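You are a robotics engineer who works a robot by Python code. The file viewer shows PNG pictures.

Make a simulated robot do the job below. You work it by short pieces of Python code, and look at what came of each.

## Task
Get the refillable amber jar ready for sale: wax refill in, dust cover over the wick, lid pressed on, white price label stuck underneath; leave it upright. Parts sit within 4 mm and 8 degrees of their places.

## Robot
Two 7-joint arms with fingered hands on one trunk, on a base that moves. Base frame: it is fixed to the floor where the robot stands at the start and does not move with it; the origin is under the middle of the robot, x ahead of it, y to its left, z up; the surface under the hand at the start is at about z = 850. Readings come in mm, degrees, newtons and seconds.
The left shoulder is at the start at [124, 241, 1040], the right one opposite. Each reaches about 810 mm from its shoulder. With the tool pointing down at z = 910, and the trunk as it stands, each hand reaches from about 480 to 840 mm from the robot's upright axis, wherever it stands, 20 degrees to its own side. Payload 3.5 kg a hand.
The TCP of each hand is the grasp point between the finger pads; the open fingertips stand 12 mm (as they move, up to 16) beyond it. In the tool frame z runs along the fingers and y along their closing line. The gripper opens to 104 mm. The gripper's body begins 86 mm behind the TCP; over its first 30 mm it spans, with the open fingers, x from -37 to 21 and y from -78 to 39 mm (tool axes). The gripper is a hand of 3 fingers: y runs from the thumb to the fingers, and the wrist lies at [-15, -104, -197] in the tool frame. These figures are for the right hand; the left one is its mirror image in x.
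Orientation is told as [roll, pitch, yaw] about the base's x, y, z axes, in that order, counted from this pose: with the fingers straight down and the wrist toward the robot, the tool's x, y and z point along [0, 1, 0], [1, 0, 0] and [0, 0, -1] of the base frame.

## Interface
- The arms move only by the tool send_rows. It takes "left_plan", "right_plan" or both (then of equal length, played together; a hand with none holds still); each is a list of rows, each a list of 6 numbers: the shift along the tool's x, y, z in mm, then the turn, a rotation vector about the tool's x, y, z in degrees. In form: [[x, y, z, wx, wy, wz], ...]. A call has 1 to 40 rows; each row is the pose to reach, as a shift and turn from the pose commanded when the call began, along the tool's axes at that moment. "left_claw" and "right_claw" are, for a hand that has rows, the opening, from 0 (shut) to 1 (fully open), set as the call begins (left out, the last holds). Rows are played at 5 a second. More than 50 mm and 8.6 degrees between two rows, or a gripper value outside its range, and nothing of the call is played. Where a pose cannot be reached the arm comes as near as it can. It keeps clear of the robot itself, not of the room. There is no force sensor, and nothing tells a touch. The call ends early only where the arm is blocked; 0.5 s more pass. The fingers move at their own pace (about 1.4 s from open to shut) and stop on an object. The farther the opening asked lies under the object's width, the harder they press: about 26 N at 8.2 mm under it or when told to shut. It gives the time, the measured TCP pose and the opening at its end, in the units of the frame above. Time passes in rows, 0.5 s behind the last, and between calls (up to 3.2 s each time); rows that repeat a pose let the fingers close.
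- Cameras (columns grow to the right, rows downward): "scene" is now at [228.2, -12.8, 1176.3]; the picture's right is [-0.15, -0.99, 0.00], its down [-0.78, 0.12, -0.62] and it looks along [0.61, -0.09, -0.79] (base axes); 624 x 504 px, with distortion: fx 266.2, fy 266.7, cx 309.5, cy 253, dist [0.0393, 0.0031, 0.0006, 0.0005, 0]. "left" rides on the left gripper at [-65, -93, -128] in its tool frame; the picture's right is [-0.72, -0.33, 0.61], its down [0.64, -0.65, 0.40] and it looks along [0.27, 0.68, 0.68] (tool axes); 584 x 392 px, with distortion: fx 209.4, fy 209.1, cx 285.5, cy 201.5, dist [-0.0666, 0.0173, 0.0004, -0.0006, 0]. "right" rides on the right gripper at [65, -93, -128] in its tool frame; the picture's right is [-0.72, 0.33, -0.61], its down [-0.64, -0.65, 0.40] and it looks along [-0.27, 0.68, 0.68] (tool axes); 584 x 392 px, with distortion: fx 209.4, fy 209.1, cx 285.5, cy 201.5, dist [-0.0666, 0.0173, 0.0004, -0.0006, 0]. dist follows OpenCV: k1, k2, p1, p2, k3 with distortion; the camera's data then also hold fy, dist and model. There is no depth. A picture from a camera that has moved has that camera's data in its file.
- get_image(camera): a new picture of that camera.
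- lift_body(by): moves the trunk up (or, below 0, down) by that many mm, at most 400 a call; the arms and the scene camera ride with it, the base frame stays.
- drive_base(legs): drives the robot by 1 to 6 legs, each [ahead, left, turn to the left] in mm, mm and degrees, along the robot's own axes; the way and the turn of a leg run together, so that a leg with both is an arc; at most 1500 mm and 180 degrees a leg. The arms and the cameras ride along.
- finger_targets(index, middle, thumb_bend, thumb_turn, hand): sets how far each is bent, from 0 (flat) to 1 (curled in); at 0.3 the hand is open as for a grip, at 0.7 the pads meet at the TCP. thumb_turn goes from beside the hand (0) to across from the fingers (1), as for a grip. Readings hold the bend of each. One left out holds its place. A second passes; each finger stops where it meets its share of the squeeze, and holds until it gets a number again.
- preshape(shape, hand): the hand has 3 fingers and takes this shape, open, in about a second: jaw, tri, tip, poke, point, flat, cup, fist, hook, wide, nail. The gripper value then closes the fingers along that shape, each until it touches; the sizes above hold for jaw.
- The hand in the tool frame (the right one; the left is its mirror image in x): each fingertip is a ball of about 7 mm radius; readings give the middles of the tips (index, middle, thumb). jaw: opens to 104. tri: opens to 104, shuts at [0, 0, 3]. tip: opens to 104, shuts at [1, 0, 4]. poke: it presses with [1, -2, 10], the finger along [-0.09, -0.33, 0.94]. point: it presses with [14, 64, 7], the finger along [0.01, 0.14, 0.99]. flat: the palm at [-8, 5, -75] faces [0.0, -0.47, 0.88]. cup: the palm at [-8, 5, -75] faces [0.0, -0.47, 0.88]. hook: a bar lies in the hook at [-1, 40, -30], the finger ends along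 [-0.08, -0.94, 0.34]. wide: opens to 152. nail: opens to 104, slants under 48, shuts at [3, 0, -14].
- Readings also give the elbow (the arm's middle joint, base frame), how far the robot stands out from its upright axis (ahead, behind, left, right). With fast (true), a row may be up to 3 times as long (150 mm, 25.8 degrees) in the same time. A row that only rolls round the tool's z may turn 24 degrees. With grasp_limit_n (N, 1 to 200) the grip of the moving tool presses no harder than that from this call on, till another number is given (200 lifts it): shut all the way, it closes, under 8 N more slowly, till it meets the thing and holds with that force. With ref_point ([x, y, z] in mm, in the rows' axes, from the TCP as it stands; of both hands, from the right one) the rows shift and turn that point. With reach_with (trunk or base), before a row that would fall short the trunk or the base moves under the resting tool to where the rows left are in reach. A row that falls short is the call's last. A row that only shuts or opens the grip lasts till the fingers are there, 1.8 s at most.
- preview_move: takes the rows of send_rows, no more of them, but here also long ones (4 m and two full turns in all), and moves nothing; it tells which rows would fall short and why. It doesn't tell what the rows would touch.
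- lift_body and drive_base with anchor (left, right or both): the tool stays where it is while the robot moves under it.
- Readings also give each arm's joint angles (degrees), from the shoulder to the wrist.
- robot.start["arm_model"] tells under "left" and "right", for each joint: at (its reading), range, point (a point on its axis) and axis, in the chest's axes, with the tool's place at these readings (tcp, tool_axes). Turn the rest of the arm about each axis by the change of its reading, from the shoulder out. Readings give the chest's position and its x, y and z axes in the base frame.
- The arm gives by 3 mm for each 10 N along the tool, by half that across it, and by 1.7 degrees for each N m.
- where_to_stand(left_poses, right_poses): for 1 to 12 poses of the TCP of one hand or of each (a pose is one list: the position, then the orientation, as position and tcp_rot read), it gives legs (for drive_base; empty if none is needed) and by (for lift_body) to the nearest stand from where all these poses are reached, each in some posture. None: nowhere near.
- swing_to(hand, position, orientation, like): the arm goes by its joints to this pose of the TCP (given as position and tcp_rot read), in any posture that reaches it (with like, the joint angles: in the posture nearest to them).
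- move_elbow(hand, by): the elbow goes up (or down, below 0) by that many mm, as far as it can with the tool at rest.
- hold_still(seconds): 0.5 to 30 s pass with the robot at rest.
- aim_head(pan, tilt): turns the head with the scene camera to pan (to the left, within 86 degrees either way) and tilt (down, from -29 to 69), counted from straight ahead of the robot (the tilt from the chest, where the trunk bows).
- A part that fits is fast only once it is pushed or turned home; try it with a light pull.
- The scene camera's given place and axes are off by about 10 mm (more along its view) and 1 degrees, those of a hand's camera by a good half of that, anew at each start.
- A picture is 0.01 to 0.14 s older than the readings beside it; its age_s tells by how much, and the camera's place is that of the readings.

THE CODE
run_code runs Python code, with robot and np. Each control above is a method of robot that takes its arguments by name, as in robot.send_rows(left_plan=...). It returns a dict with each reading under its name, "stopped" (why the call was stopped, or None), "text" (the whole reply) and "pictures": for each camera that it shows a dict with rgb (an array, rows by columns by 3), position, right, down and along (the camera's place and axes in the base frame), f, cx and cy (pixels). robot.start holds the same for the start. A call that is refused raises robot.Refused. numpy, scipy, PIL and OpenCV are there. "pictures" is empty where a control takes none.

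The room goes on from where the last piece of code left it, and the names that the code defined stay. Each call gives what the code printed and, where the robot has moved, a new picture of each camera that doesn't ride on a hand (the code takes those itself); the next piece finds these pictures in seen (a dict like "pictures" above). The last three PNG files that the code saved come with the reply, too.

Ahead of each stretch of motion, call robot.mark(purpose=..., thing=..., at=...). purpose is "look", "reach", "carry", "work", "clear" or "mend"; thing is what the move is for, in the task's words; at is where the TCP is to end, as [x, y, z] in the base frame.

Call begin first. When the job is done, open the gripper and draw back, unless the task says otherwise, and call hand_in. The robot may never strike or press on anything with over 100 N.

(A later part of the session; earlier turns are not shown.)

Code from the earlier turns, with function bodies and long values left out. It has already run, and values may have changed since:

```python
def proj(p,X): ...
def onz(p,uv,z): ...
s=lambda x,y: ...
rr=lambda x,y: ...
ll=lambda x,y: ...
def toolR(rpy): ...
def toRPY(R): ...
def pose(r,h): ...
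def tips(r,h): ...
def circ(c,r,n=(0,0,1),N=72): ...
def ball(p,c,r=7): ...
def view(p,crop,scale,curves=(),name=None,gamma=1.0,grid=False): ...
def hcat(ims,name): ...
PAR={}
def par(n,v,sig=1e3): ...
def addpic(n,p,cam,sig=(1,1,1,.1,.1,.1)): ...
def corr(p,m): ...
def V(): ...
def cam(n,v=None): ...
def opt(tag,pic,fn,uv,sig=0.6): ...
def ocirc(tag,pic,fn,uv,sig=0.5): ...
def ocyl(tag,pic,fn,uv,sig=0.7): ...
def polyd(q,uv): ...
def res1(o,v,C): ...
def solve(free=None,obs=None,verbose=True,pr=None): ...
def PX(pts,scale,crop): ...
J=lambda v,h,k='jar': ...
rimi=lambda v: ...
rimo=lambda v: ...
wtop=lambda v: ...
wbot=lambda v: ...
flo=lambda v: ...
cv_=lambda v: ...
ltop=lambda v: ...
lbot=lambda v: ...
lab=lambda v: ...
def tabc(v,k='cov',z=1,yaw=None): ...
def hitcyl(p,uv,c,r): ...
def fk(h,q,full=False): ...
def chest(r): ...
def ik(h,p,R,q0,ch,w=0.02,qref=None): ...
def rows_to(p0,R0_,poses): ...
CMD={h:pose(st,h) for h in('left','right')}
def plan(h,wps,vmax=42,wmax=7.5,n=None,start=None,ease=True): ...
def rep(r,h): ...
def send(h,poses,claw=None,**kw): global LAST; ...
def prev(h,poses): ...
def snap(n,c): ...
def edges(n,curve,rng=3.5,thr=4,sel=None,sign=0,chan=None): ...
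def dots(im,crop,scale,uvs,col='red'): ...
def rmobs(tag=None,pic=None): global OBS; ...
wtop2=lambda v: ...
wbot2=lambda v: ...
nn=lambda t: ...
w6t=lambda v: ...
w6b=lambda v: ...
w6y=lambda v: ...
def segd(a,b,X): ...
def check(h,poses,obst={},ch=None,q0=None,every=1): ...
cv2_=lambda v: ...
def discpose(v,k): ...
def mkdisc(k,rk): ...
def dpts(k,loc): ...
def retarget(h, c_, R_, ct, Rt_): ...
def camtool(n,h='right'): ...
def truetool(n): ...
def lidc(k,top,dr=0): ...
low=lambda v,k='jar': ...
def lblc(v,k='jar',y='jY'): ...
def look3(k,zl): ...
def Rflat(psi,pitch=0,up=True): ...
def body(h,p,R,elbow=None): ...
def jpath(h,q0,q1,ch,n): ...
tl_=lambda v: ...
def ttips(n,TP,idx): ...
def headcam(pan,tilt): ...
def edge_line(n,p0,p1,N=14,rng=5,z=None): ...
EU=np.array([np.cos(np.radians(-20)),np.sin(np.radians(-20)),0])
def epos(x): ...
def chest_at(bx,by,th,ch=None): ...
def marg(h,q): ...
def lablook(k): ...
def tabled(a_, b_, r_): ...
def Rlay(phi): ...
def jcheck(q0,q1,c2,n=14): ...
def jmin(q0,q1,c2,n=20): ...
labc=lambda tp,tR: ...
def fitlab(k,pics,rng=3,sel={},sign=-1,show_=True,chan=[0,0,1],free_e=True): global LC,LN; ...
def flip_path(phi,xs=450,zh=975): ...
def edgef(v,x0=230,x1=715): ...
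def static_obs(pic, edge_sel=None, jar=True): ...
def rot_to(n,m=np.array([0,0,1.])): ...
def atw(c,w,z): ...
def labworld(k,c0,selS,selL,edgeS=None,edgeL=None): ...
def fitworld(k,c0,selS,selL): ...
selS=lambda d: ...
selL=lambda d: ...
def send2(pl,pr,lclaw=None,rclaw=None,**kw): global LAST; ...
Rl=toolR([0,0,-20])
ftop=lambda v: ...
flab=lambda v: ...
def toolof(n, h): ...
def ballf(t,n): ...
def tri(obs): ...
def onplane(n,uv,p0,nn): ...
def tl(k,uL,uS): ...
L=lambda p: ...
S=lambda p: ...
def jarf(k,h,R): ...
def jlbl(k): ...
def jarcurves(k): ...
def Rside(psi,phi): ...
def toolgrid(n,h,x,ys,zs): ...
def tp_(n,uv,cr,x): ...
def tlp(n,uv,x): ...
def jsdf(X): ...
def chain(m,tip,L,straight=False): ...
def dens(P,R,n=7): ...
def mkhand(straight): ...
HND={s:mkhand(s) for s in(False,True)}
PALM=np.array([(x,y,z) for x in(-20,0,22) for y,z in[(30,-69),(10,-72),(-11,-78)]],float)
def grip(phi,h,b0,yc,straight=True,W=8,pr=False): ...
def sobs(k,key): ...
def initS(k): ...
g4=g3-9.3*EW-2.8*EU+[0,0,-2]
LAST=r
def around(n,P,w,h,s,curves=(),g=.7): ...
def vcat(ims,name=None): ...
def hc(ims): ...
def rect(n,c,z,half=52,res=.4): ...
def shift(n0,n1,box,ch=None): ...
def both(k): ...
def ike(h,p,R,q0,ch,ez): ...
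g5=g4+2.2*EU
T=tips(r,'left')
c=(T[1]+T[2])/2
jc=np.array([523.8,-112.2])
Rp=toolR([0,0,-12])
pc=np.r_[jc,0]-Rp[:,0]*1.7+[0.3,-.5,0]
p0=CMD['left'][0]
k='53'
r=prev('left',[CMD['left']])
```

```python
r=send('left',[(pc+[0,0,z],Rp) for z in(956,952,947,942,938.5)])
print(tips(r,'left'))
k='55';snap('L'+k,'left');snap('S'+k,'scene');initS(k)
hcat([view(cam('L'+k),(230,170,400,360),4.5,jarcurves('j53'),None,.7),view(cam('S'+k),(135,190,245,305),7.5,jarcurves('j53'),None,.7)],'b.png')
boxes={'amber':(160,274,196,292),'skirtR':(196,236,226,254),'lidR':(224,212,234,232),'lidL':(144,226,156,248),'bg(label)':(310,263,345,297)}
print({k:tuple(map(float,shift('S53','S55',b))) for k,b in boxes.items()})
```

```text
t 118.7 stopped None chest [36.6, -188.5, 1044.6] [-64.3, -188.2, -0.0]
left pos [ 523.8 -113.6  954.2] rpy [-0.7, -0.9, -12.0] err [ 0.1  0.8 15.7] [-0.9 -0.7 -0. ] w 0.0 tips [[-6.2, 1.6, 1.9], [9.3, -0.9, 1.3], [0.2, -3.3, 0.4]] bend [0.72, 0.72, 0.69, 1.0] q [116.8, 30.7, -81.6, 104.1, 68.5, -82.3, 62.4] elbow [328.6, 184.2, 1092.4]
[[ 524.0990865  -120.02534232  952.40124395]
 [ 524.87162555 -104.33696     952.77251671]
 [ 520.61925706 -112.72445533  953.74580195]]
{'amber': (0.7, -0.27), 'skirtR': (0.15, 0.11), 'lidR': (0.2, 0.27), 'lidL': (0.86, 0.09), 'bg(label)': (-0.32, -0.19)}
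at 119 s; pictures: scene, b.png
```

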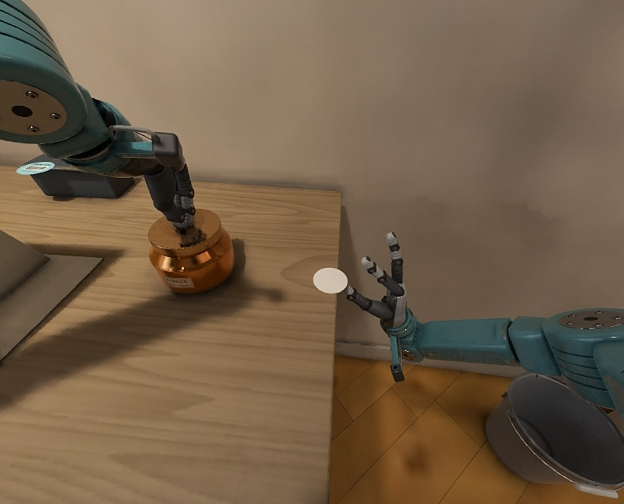

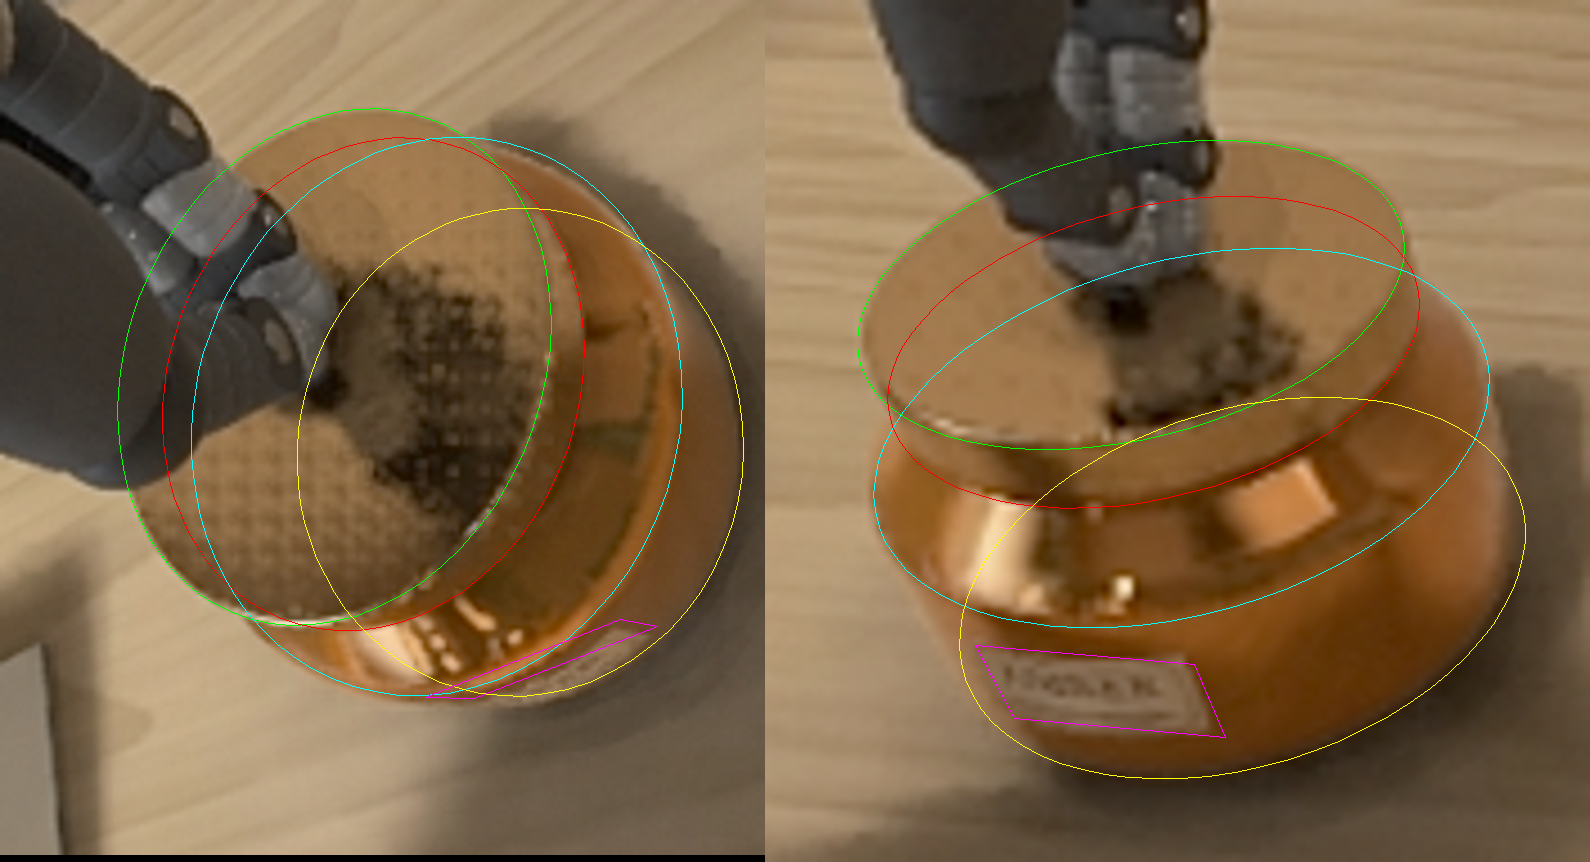

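```python
for phi in(58,64):
  for h in(36,40,44,48):
    print(phi,h,[(b0,[round(grip(phi,h,b0,0,s,W=9),2) for s in(False,True)]) for b0 in(-3,0,3,6)])
grip(62,43,1,0,False,W=9,pr=True);grip(62,43,1,0,True,W=9,pr=True)
def handclear(p,R,c,j=2):
    X0=np.array(p)-np.r_[c,850.4];out={}
    for k in'imt':
        P,r_=HND[False][k][j];d,_=jsdf(X0+P@R.T);out[k]=round(float((d-r_).min()))
    out['palm']=round(float(jsdf(X0+PALM@R.T)[0].min()));return out
jc=np.array([523.6,-112.2])
Rs=Rside(22,62);fw=np.array([np.sin(np.radians(22)),-np.cos(np.radians(22)),0])
gs=np.r_[jc,850.4+43]+fw*1
wps=[(pc+[0,0,972],Rp),(np.r_[jc,980]-fw*15,Rside(0,18)),(np.r_[jc,945]-fw*35,Rside(14,44)),(gs-fw*28+[0,0,10],Rs)]
ps=plan('left',wps,start=(pc+[0,0,955],Rp),vmax=25)
for p,R in ps+[(gs,Rs)]: print(p.round(0),toRPY(R).round(0),handclear(p,R,jc))
FO=76;check('left',ps+[(gs,Rs)],every=3);r=prev('left',ps+[(gs,Rs)])
```

```text
58 36 [(-3, [0.93, 0.85]), (0, [0.83, 0.83]), (3, [9, 9]), (6, [9, 9])]
58 40 [(-3, [0.85, 0.8]), (0, [0.78, 0.8]), (3, [0.7, 0.78]), (6, [0.7, 9])]
58 44 [(-3, [0.8, 0.78]), (0, [0.73, 0.75]), (3, [0.7, 1.02]), (6, [1.05, 1.15])]
58 48 [(-3, [0.73, 0.85]), (0, [0.7, 0.85]), (3, [0.7, 1.12]), (6, [1.05, 1.2])]
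64 36 [(-3, [0.95, 0.93]), (0, [0.85, 0.85]), (3, [0.85, 9]), (6, [9, 9])]
64 40 [(-3, [0.88, 0.85]), (0, [0.8, 0.8]), (3, [0.75, 0.8]), (6, [9, 9])]
64 44 [(-3, [0.83, 0.78]), (0, [0.7, 0.73]), (3, [0.73, 0.75]), (6, [9, 9])]
64 48 [(-3, [0.8, 0.83]), (0, [0.8, 0.78]), (3, [0.7, 0.73]), (6, [0.78, 0.83])]
62 43 1 0 mu 0.7000000000000001 {'i': (np.float64(68.5), np.int64(15), array([-10.,  59.,  56.])), 'm': (np.float64(66.5), np.int64(20), array([-4., 60., 34.])), 't': (np.float64(75.0), np.int64(20), array([-20., -56.,  56.]))}
62 43 1 0 mu 0.7250000000000001 {'i': (np.float64(75.5), np.int64(11), array([-19.,  55.,  60.])), 'm': (np.float64(66.5), np.int64(20), array([-4., 60., 34.])), 't': (np.float64(78.5), np.int64(20), array([-21., -56.,  56.]))}
[ 524. -114.  968.] [  0.   0. -12.] {'i': 45, 'm': 43, 't': 43, 'palm': 93}
[ 523. -113.  975.] [ -4.  -0. -10.] {'i': 51, 'm': 48, 't': 49, 'palm': 99}
[ 521. -107.  979.] [-10.  -0.  -5.] {'i': 52, 'm': 49, 't': 53, 'palm': 99}
[ 519. -100.  980.] [-16.  -0.  -1.] {'i': 53, 'm': 49, 't': 56, 'palm': 97}
[517. -95. 978.] [-22.  -0.   2.] {'i': 52, 'm': 47, 't': 56, 'palm': 92}
[514. -88. 971.] [-29.  -1.   6.] {'i': 47, 'm': 43, 't': 53, 'palm': 84}
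[512. -83. 961.] [-35.  -1.   9.] {'i': 41, 'm': 38, 't': 48, 'palm': 74}
[511. -80. 949.] [-42.  -0.  13.] {'i': 35, 'm': 36, 't': 42, 'palm': 65}
[511. -80. 936.] [-49.  -0.  16.] {'i': 33, 'm': 38, 't': 35, 'palm': 55}
[512. -83. 921.] [-55.  -0.  19.] {'i': 34, 'm': 30, 't': 31, 'palm': 45}
[513. -86. 909.] [-60.  -0.  21.] {'i': 28, 'm': 27, 't': 25, 'palm': 37}
[513. -87. 903.] [-62.   0.  22.] {'i': 25, 'm': 27, 't': 21, 'palm': 34}
[ 524. -113.  893.] [-62.   0.  22.] {'i': 10, 'm': 15, 't': 4, 'palm': 4}
0 [ 524. -114.  968.] [  0.   0. -12.] q [119.  29. -81. 102.  71. -84.  61.] e 0.0 0.0 {'card': (109, 'fore'), 'table': (97, 'fing'), 'wall': (206, 'fing')}
3 [ 519. -100.  980.] [-16.  -0.  -1.] q [115.  38. -76. 108.  72. -80.  75.] e 0.0 0.0 {'card': (94, 'wrist'), 'table': (108, 'fing'), 'wall': (220, 'fing')}
6 [512. -83. 961.] [-35.  -1.   9.] q [104.  51. -72. 120.  63. -67.  94.] e 0.0 0.0 {'card': (67, 'palm'), 'table': (90, 'fing'), 'wall': (237, 'fing')}
9 [512. -83. 921.] [-55.  -0.  19.] q [ 85.  57. -69. 129.  36. -53. 121.] e 0.0 0.0 {'card': (51, 'wrist'), 'table': (49, 'fing'), 'wall': (245, 'fing')}
12 [ 524. -113.  893.] [-62.   0.  22.] q [ 76.  51. -69. 127.  19. -52. 131.] e 0.0 0.0 {'card': (66, 'fore'), 'table': (21, 'fing'), 'wall': (225, 'fing')}
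every row is in reach
left fingertips at the last pose, as now bent (base frame): [[527.0, -116.0, 897.0], [522.0, -111.0, 883.0], [520.0, -115.0, 892.0]]
at 119 s; pictures: scene
```

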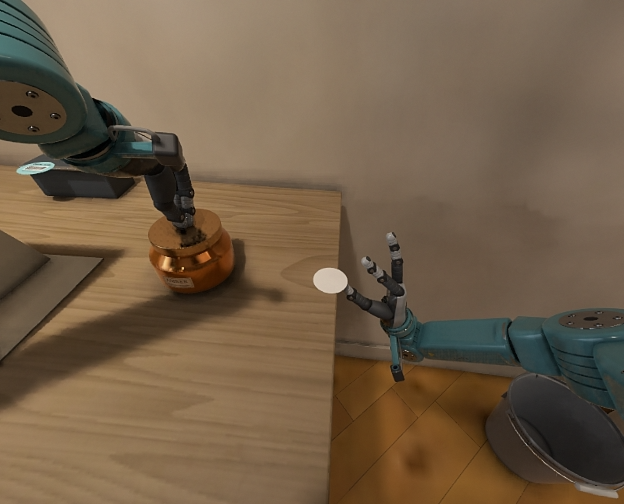

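```python
ys=Rs[:,1]
gs=np.r_[jc,850.4+40.5]+fw*1-ys*4
robot.mark(purpose='reach',thing='amber jar',at=list(gs.round(0)))
r=send('left',[(pc+[0,0,948],Rp),(pc+[0,0,962],Rp)])
ps=plan('left',[(np.r_[jc,974]-fw*3,Rside(-5,8)),(np.r_[jc,968]-fw*14,Rside(10,36))],vmax=25)
r=send('left',ps,claw=1.0)
k='56';snap('L'+k,'left');snap('S'+k,'scene');initS(k)
view(cam('L'+k),(0,0,584,392),2,jarcurves('j53'),'a.png',.8);
```

```text
t 119.7 stopped None chest [40.4, -189.1, 1044.4] [-64.3, -188.2, -0.0]
left pos [ 522.6 -113.4  961.5] rpy [0.0, 0.2, -11.9] err [-1.1  1.  -0.5] [0.  0.2 0.1] w 0.0 tips [[-6.1, 3.1, 3.5], [9.3, -0.9, 1.3], [0.2, -3.3, 0.4]] bend [0.71, 0.72, 0.7, 1.0] q [117.9, 30.0, -80.9, 103.1, 70.3, -84.3, 61.5] elbow [327.4, 179.0, 1096.1]
t 121.6 stopped None chest [40.5, -188.5, 1043.0] [-64.3, -188.2, -0.0]
left pos [518.4 -99.2 968.3] rpy [-36.0, -0.1, 10.0] err [0.  0.  0.3] [ 0.  -0.1  0. ] w 150.9 tips [[-5.5, 82.0, -13.6], [10.7, 83.2, -12.6], [-0.4, -82.7, -14.1]] bend [0.14, 0.16, 0.0, 1.0] q [106.1, 47.5, -72.4, 118.7, 62.9, -68.9, 96.5] elbow [280.4, 256.8, 1041.6]
at 122 s; pictures: scene, a.png
```

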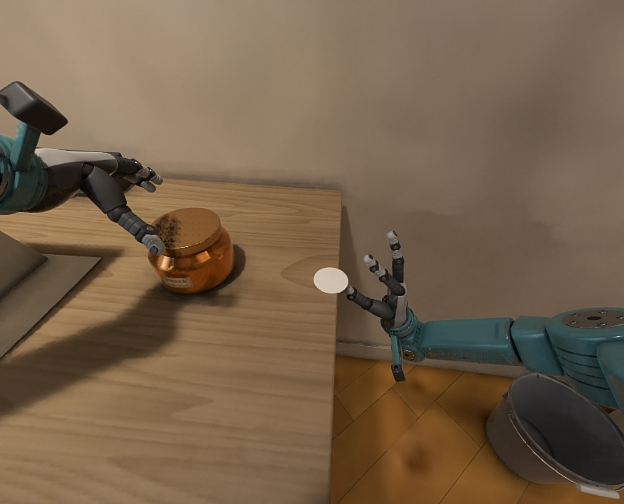

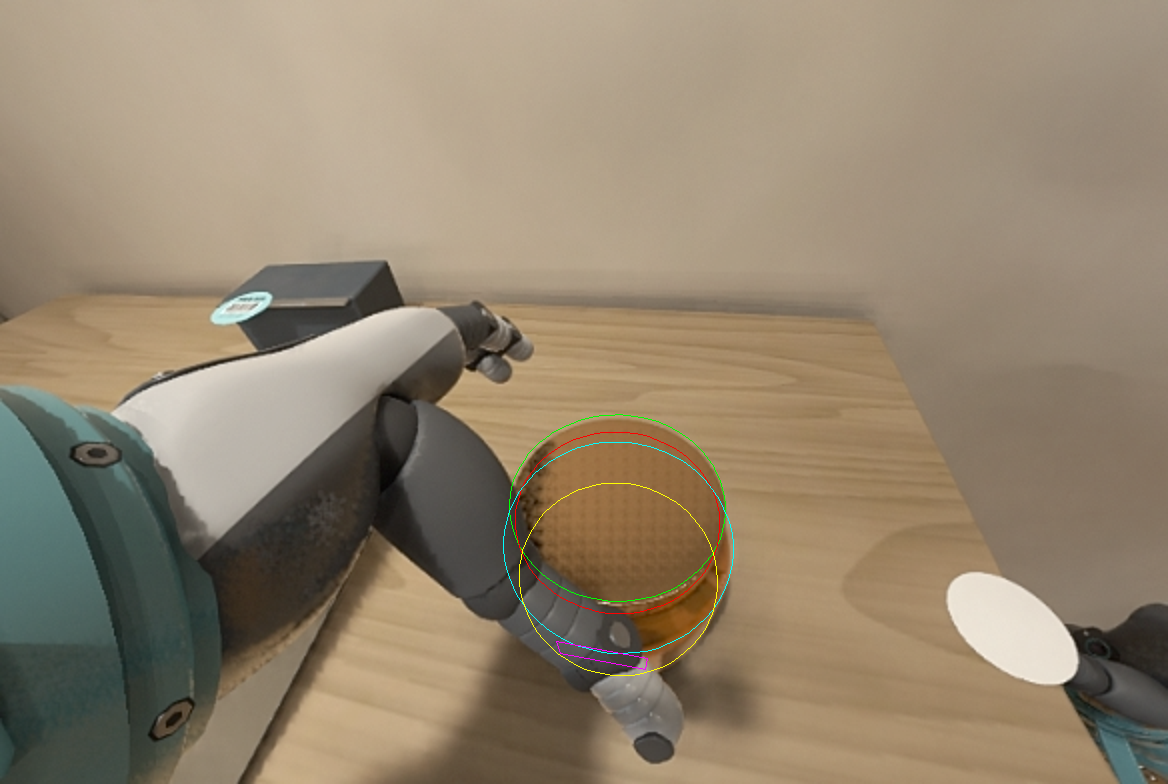

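```python
jc=np.array([523.0,-112.0]);gs=np.r_[jc,850.4+40.5]+fw*1-ys*4
ps=plan('left',[(np.r_[jc,935]-fw*20-ys*3,Rside(18,53)),(gs-fw*12+[0,0,8],Rs),(gs,Rs)],vmax=16)
for p,R in ps: print(p.round(0),toRPY(R).round(0),handclear(p,R,jc))
check('left',ps,every=3)
r=send('left',ps)
k='57';snap('L'+k,'left');snap('S'+k,'scene');initS(k)
par('j57',[*jc,850.4,0,0,-20])
view(cam('L'+k),(100,50,584,392),2.5,jarcurves('j57'),'a.png',.8);
view(cam('S'+k),(0,130,280,330),4.5,jarcurves('j57'),'b.png',.8);
```

```text
[517. -98. 963.] [-39.  -0.  11.] {'i': 41, 'm': 35, 't': 42, 'palm': 67}
[514. -96. 953.] [-44.  -0.  14.] {'i': 34, 'm': 31, 't': 37, 'palm': 56}
[513. -95. 941.] [-50.  -0.  17.] {'i': 28, 'm': 29, 't': 30, 'palm': 47}
[513. -95. 927.] [-55.  -0.  19.] {'i': 27, 'm': 25, 't': 26, 'palm': 38}
[514. -98. 912.] [-58.  -0.  20.] {'i': 22, 'm': 19, 't': 23, 'palm': 28}
[ 515. -103.  899.] [-62.  -0.  22.] {'i': 15, 'm': 17, 't': 15, 'palm': 17}
[ 518. -110.  893.] [-62.   0.  22.] {'i': 11, 'm': 14, 't': 10, 'palm': 8}
[ 520. -114.  891.] [-62.   0.  22.] {'i': 8, 'm': 12, 't': 7, 'palm': 4}
0 [517. -98. 963.] [-39.  -0.  11.] q [104.  49. -72. 121.  60. -67. 100.] e 0.0 0.0 {'card': (72, 'wrist'), 'table': (91, 'fing'), 'wall': (229, 'fing')}
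3 [513. -95. 927.] [-55.  -0.  19.] q [ 88.  55. -70. 129.  37. -56. 122.] e 0.0 0.0 {'card': (60, 'wrist'), 'table': (55, 'fing'), 'wall': (239, 'fing')}
6 [ 518. -110.  893.] [-62.   0.  22.] q [ 77.  52. -69. 129.  19. -53. 133.] e 0.0 0.0 {'card': (66, 'wrist'), 'table': (21, 'fing'), 'wall': (232, 'fing')}
7 [ 520. -114.  891.] [-62.   0.  22.] q [ 77.  51. -70. 128.  18. -53. 133.] e 0.0 0.0 {'card': (68, 'fore'), 'table': (19, 'fing'), 'wall': (229, 'fing')}
t 123.7 stopped None chest [39.2, -189.2, 1045.3] [-64.3, -188.2, -0.0]
left pos [ 519.2 -113.   889.6] rpy [-62.0, 0.3, 22.0] err [-0.5  1.4 -1.3] [-0.1  0.3 -0. ] w 150.9 tips [[-5.5, 82.0, -13.6], [10.7, 83.2, -12.6], [-0.4, -82.7, -14.1]] bend [0.14, 0.16, 0.0, 1.0] q [77.1, 51.5, -70.7, 127.9, 18.0, -52.7, 133.4] elbow [248.5, 272.1, 945.2]
at 124 s; pictures: scene, a.png, b.png
```

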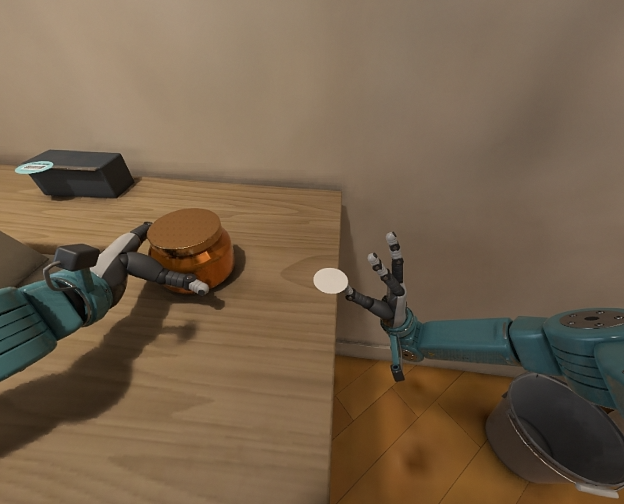

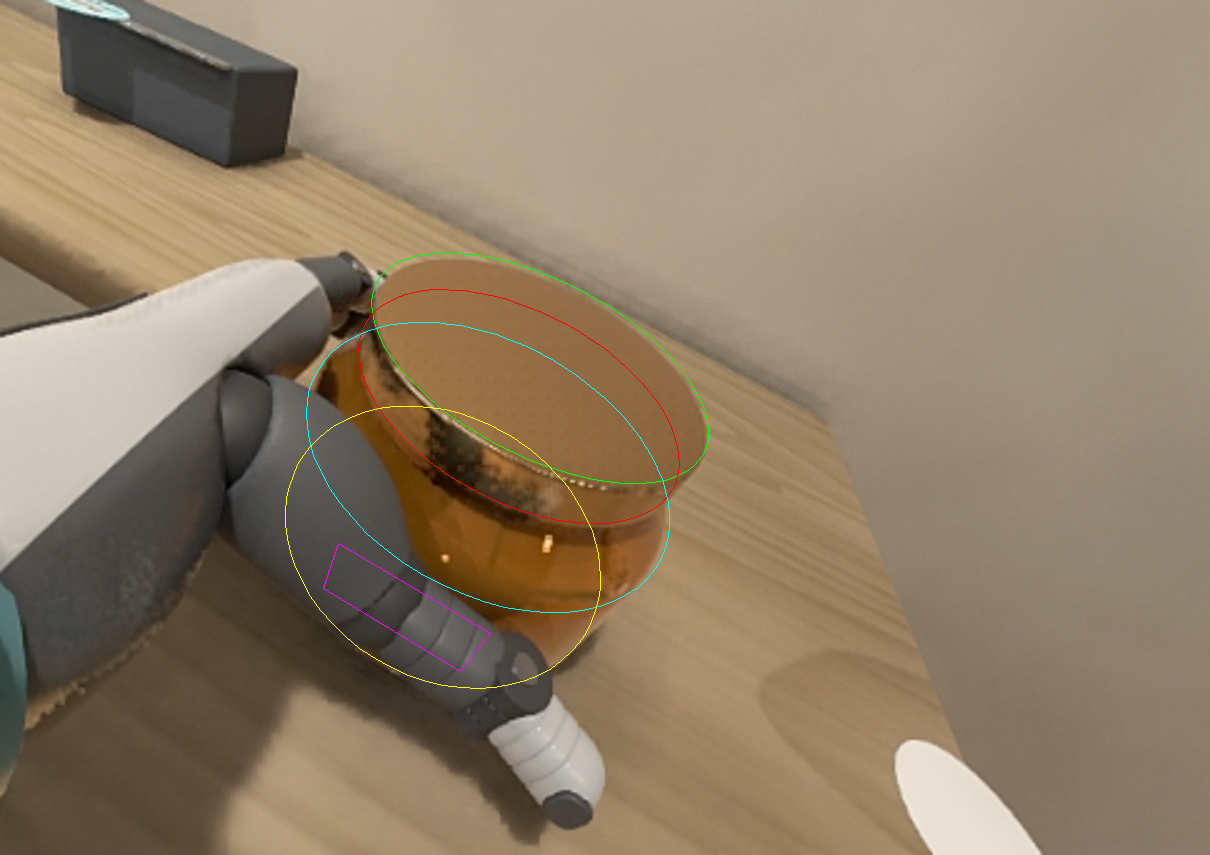

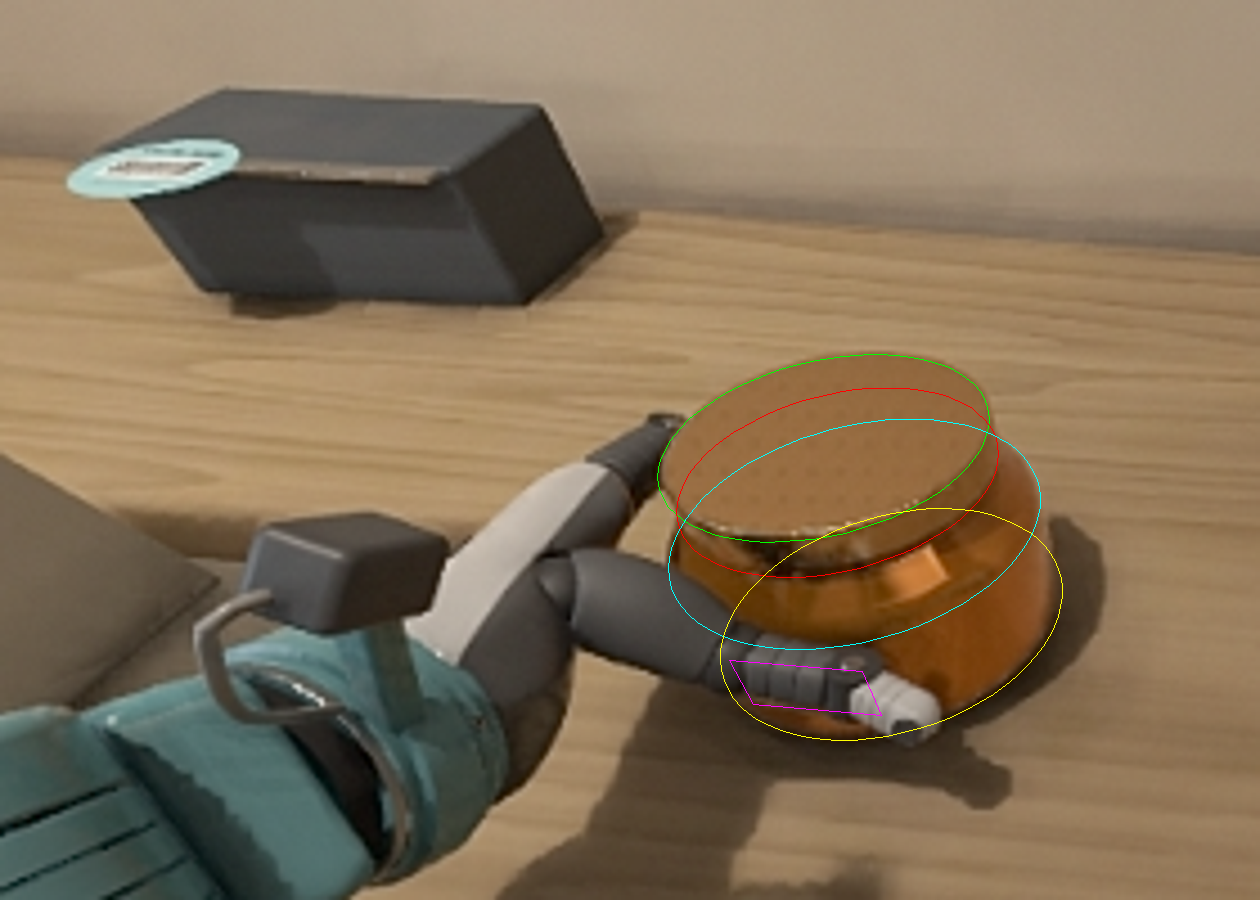

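```python
r=robot.move_elbow(hand='left',by=55);LAST=r;print(r['time_s'],r['stopped']);rep(r,'left')
gs2=gs+fw*5+[0,0,1]
r=send('left',[(gs+fw*3+[0,0,.5],Rs),(gs2,Rs)])
r=send('left',[(gs2,Rs)],claw=0.6)
k='58';snap('L'+k,'left');snap('S'+k,'scene');initS(k)
view(cam('L'+k),(180,130,420,392),4,jarcurves('j57'),'a.png',.8);
view(cam('S'+k),(100,180,260,320),7,jarcurves('j57'),'b.png',.8);
prev('left',[CMD['left']]);print(tips(r,'left'))
```

```text
124.7 None
left pos [ 518.9 -112.8  889.9] rpy [-62.0, 0.2, 22.0] err [-0.8  1.6 -1. ] [-0.1  0.2 -0. ] w 150.9 tips [[-5.5, 82.0, -13.6], [10.7, 83.2, -12.6], [-0.4, -82.7, -14.1]] bend [0.14, 0.16, 0.0, 1.0] q [94.6, 53.4, -90.6, 128.2, 13.7, -49.6, 147.8] elbow [257.1, 277.6, 995.5]
t 125.6 stopped None chest [39.3, -188.6, 1043.6] [-64.3, -188.2, -0.0]
left pos [ 521.4 -117.6  890.1] rpy [-62.0, 0.1, 22.0] err [-0.1  1.5 -1.8] [-0.   0.1 -0. ] w 150.9 tips [[-5.5, 82.0, -13.6], [10.7, 83.2, -12.6], [-0.2, -83.1, -15.2]] bend [0.14, 0.16, 0.0, 1.0] q [94.6, 52.3, -90.3, 127.7, 14.0, -50.3, 147.5] elbow [262.8, 274.4, 991.9]
t 127.1 stopped None chest [39.1, -188.3, 1043.6] [-64.3, -188.2, -0.0]
left pos [ 521.5 -115.7  892. ] rpy [-62.1, -0.4, 22.2] err [-0.   3.4  0.1] [ 0.1 -0.4  0.2] w 118.6 tips [[-6.6, 61.6, 0.5], [11.0, 61.4, 2.3], [1.5, -69.0, -3.1]] bend [0.3, 0.29, 0.01, 0.99] q [94.5, 52.5, -90.2, 127.8, 13.5, -50.5, 147.6] elbow [263.2, 273.6, 992.9]
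every row is in reach
left fingertips at the last pose, as now bent (base frame): [[580.0, -98.0, 897.0], [576.0, -93.0, 880.0], [457.0, -141.0, 891.0]]
[[ 579.82990932  -95.70886998  898.02879744]
 [ 577.24005141  -89.58897294  881.63125201]
 [ 456.31531411 -138.58426177  891.64322397]]
at 127 s; pictures: scene, a.png, b.png
```

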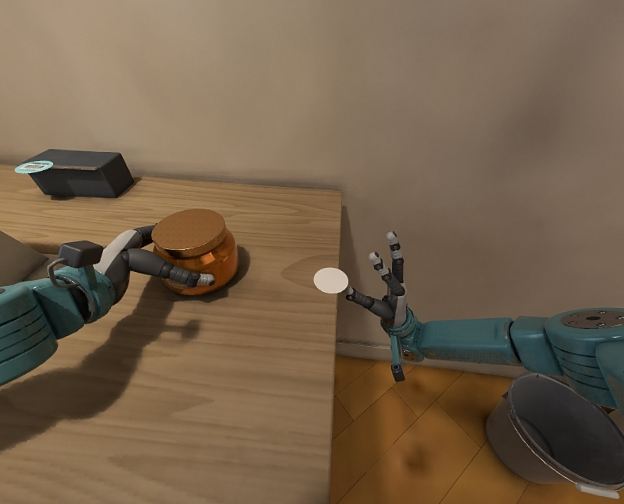

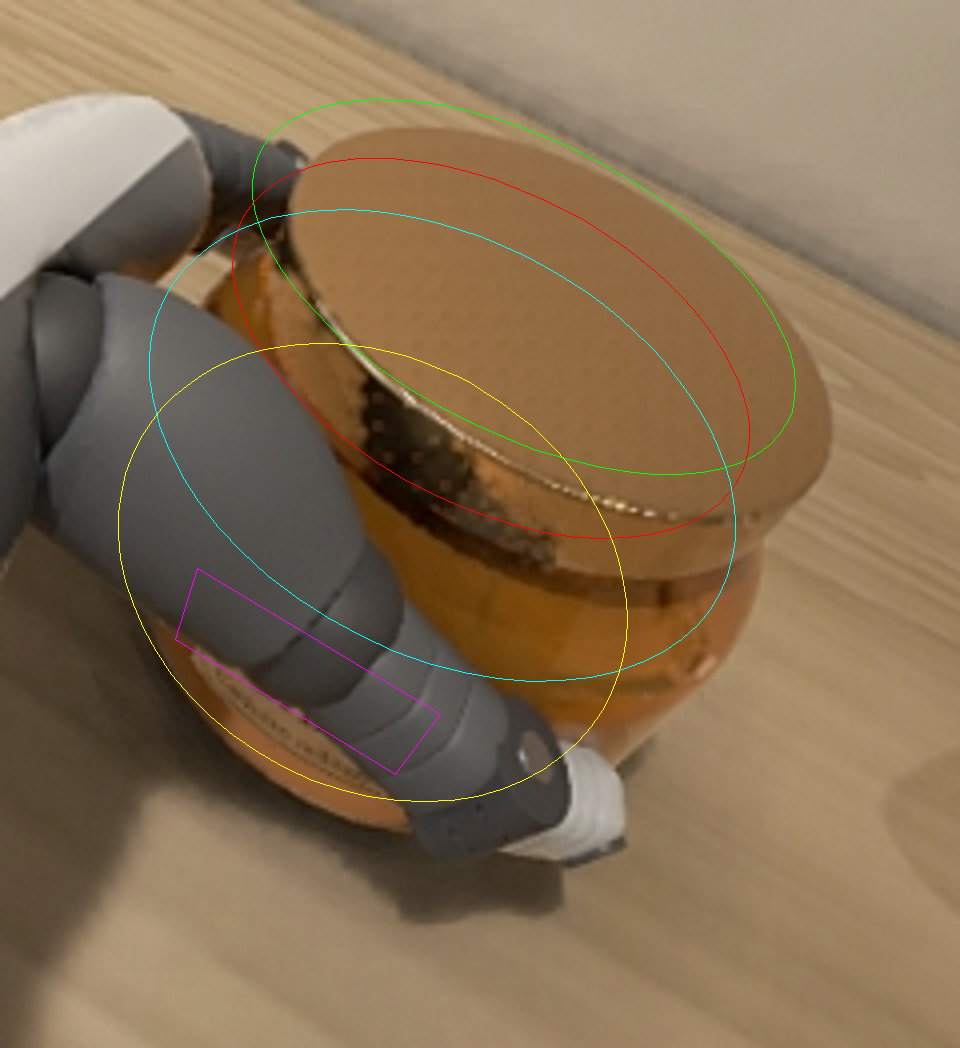

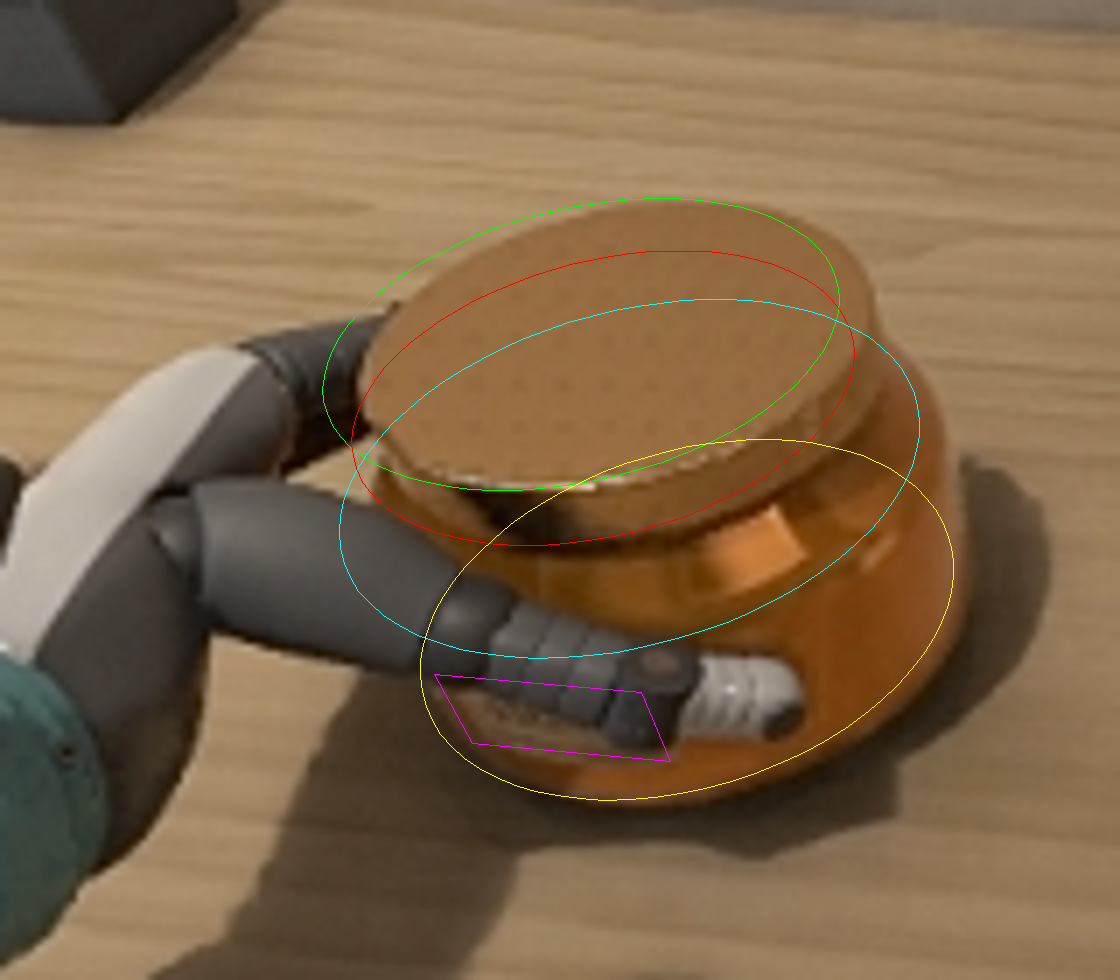

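```python
robot.mark(purpose='carry',thing='amber jar',at=[450,-325,891])
r=send('left',[(gs2+[0,0,z],Rs) for z in(2.5,6,10,14,17)])
k='59';snap('L'+k,'left');snap('S'+k,'scene');initS(k)
par('j59',[521.5,-119,862,0,0,-20])
hcat([view(cam('L'+k_),(180,130,420,392),3.5,[],None,.8) for k_ in('58','59')],'a.png')
hcat([view(cam('S'+k_),(120,180,260,320),6,[],None,.8) for k_ in('58','59')],'b.png')
```

```text
t 129.3 stopped None chest [40.2, -187.7, 1044.6] [-64.3, -188.2, -0.0]
left pos [ 521.  -119.3  908.9] rpy [-61.9, 0.2, 22.0] err [-0.5 -0.2  0. ] [ 0.   0.2 -0. ] w 114.2 tips [[-5.2, 61.9, 1.0], [11.9, 60.9, 2.4], [1.5, -69.0, -3.1]] bend [0.3, 0.29, 0.1, 0.98] q [97.6, 52.3, -90.3, 128.4, 17.4, -51.1, 146.8] elbow [261.2, 273.4, 1006.8]
at 129 s; pictures: scene, a.png, b.png
```

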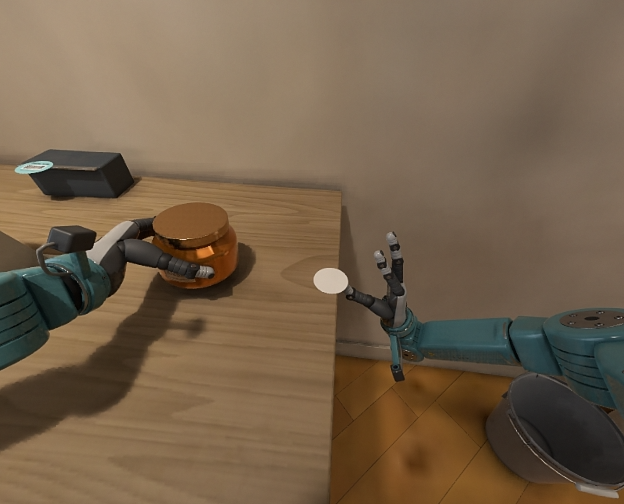

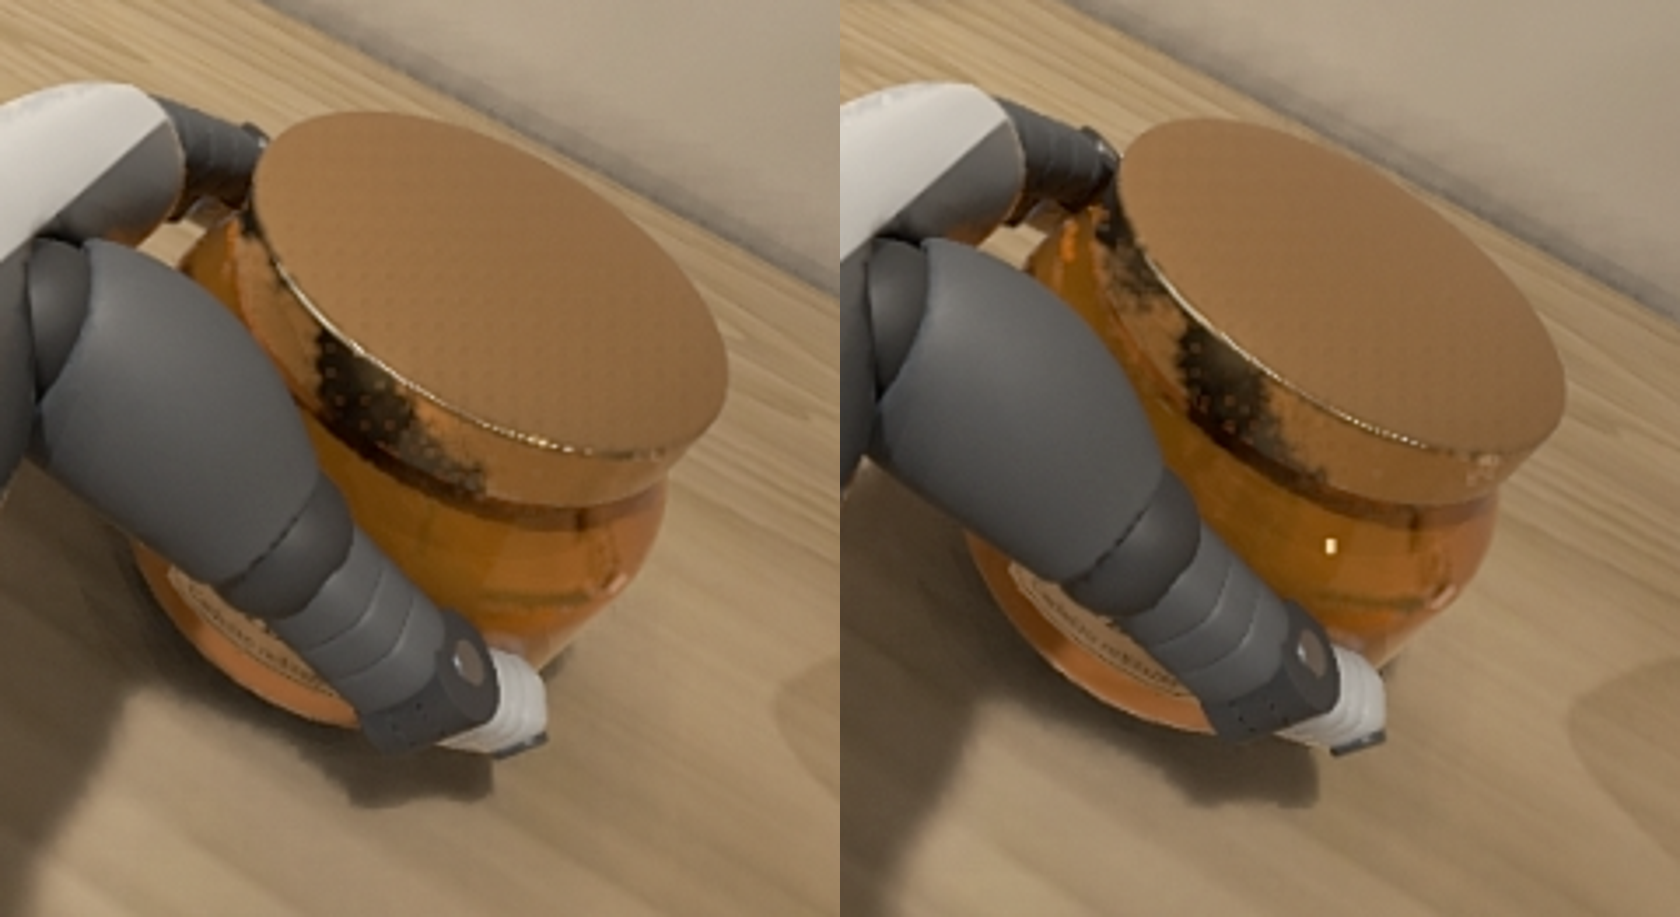

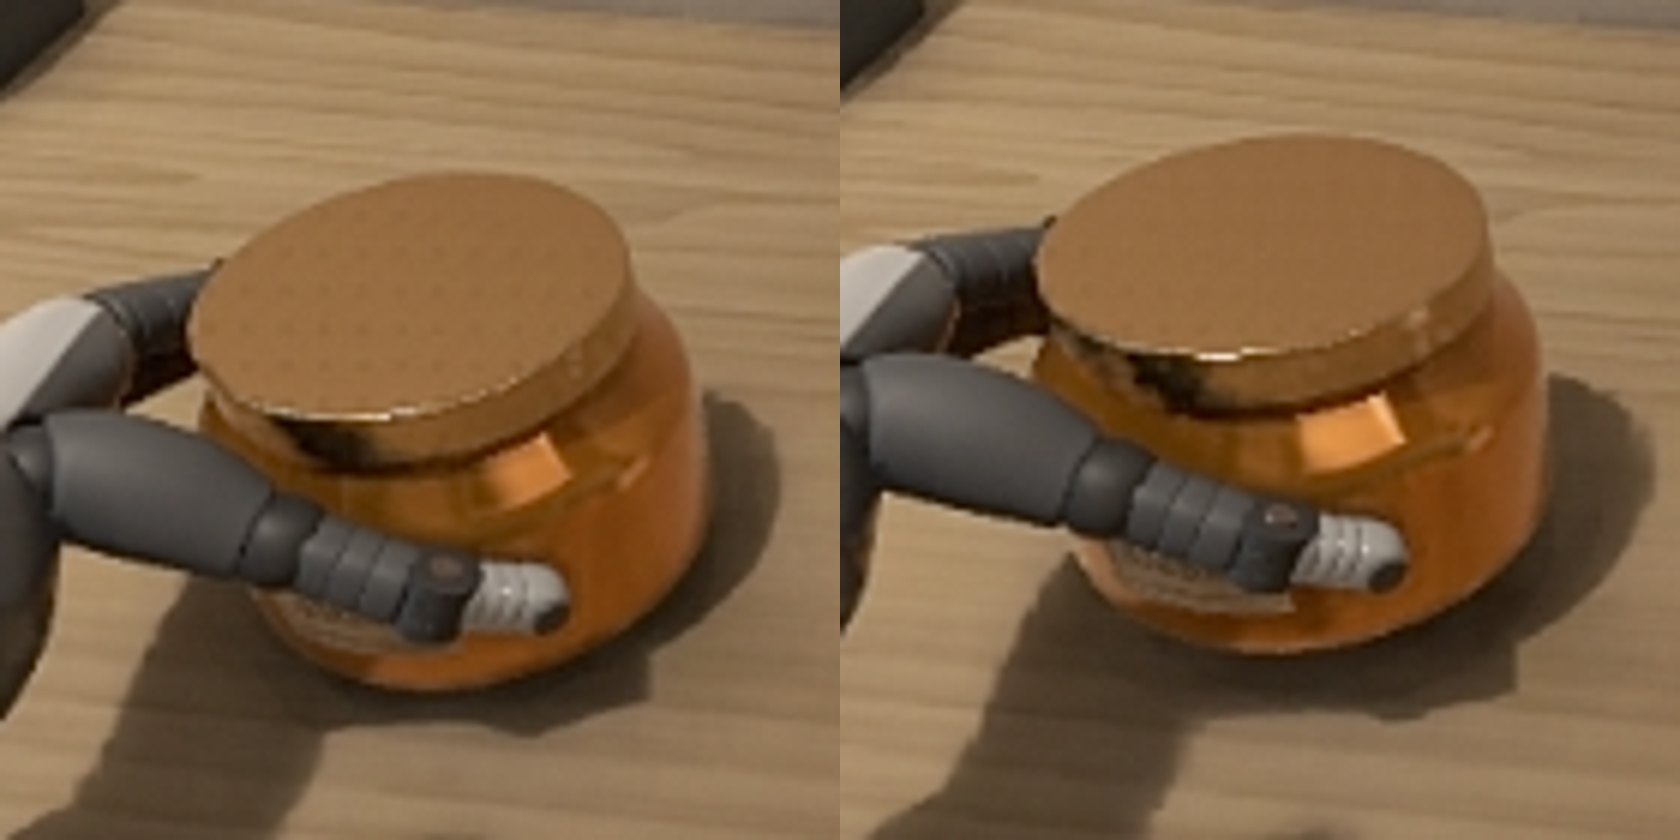

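```python
def jarfit(k,x0,Lp=None,Sp=None,auto=True,flat=False,verbose=True,tie=True):
    key='j'+k;par(key,x0);PAR[key][2]=np.array([20,20,.01,.01,.01,.01]) if flat else np.array([20,20,20,15,15,.01])
    ft=jarf(key,92.7,49.94);fb=jarf(key,78.3,49.94);fy=jarf(key,35,60.08)
    man=[]
    for n,P in(('L'+k,Lp),('S'+k,Sp)):
        for nm,pts in(P or{}).items():
            man.append((nm,n,'y' if nm=='side' else 'c',{'top':ft,'bot':fb,'side':fy}[nm],pts,.7))
    if man: solve(free=[key],obs=man,verbose=False)
    E={}
    for it in range(2):
        v=V();ob=[o for o in man if o[0]!='top' or not auto]
        for n in('L'+k,'S'+k):
            c=proj(cam(n),ft(v)[0])[0];uv=proj(cam(n),circ(*ft(v),N=72))
            dn=proj(cam(n),fb(v)[0])[0]-c;dn/=np.linalg.norm(dn)
            e=edges(n,circ(*ft(v),N=72),2.5,2.5,lambda q:(q-c)@dn<2 and q[0]>uv[:,0].min()+7,1,[0,0,1]);E[n]=e
            ob.append(('topE',n,'c',ft,e,.4))
        ob+=[(o[0],o[1],o[2],o[3],o[4],.8) for o in man if o[0]=='top']
        solve(free=[key,'e_L'+k],obs=ob,verbose=verbose and it==1,pr=[key,'e_L'+k])
    v=V();c,R=discpose(v,key);tp,tR=toolof('L'+k,'left')
    print(k,'base',c.round(1),'tilt',np.degrees(np.arccos(R[2,2])).round(1),'toward',np.degrees(np.arctan2(R[1,2],R[0,2])).round(0),'low',(c[2]-46*np.sqrt(1-R[2,2]**2)-850.4).round(1),'in tool',(tR.T@(c-tp)).round(1),(tR.T@R[:,2]).round(3))
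    return c,R,E
cL=(180,130);cS=(120,180)
L58={'top':PX([(255,200),(280,135),(370,112),(520,140),(650,232),(725,350),(700,430),(620,455),(540,440),(440,405),(355,345),(285,280)],3.5,cL),'bot':PX([(400,465),(480,495),(560,507),(630,498)],3.5,cL),'side':PX([(580,628),(545,665)],3.5,cL)}
S58={'top':PX([(190,330),(250,243),(360,188),(480,173),(580,195),(628,260),(590,335),(510,385),(390,415),(290,410),(220,380)],6,cS),'bot':PX([(380,470),(470,450),(560,400),(610,350)],6,cS),'side':PX([(700,420),(707,490)],6,cS)}
L59={'top':PX([(282,180),(310,130),(385,119),(520,152),(650,250),(722,365),(700,432),(625,455),(560,437),(470,400),(395,350),(325,285)],3.5,cL),'bot':PX([(420,460),(490,493),(565,507),(630,500)],3.5,cL),'side':PX([(580,628),(545,665)],3.5,cL)}
S59={'top':PX([(198,262),(255,190),(360,145),(480,135),(590,165),(645,225),(610,290),(520,335),(385,355),(290,342),(225,310)],6,cS),'bot':PX([(390,412),(480,400),(570,362),(625,315)],6,cS),'side':PX([(703,370),(706,440)],6,cS)}
c58,R58,_=jarfit('58',[521.5,-119,850.4,0,0,-20],L58,S58)
c59,R59,_=jarfit('59',[521.5,-119,862,0,0,-20],L59,S59)
hcat([view(cam('L'+k_),(180,130,420,392),3.5,jarcurves('j'+k_),None,.8) for k_ in('58','59')],'a.png')
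hcat([view(cam('S'+k_),(120,180,260,320),6,jarcurves('j'+k_),None,.8) for k_ in('58','59')],'b.png')
snap('L60','left');print(shift('L59','L60',(300,170,390,280)))
```

```text
e_L58 [-0.13 -2.66  1.21  0.   -0.03 -0.  ] +- [0.5 0.4 1.  0.1 0.1 0.1]
j58 [ 5.2203e+02 -1.1830e+02  8.4979e+02  1.2000e-01 -9.0000e-02 -2.0000e+01] +- [1.  0.4 0.6 0.2 0.2 0. ]
big res: [('bot', 'S58', 1.4), ('side', 'S58', 2.13)]
58 base [ 522.  -118.3  849.8] tilt 0.2 toward -146.0 low -0.7 in tool [37.3 -3.4 22.4] [-0.884  0.004 -0.468]
e_L59 [-0.53 -3.94  0.76  0.01 -0.05  0.01] +- [0.5 0.4 1.  0.1 0.1 0.1]
j59 [ 519.47 -118.9   863.27    2.75    3.63  -20.  ] +- [1.  0.3 0.5 0.2 0.2 0. ]
big res: [('bot', 'S59', 0.94), ('side', 'S59', 1.4), ('top', 'L59', 1.19)]
59 base [ 519.5 -118.9  863.3] tilt 4.6 toward -57.0 low 9.2 in tool [42.5 -4.5 22.2] [-0.916  0.012 -0.401]
[-0.  0.]
at 129 s; pictures: a.png, b.png
```

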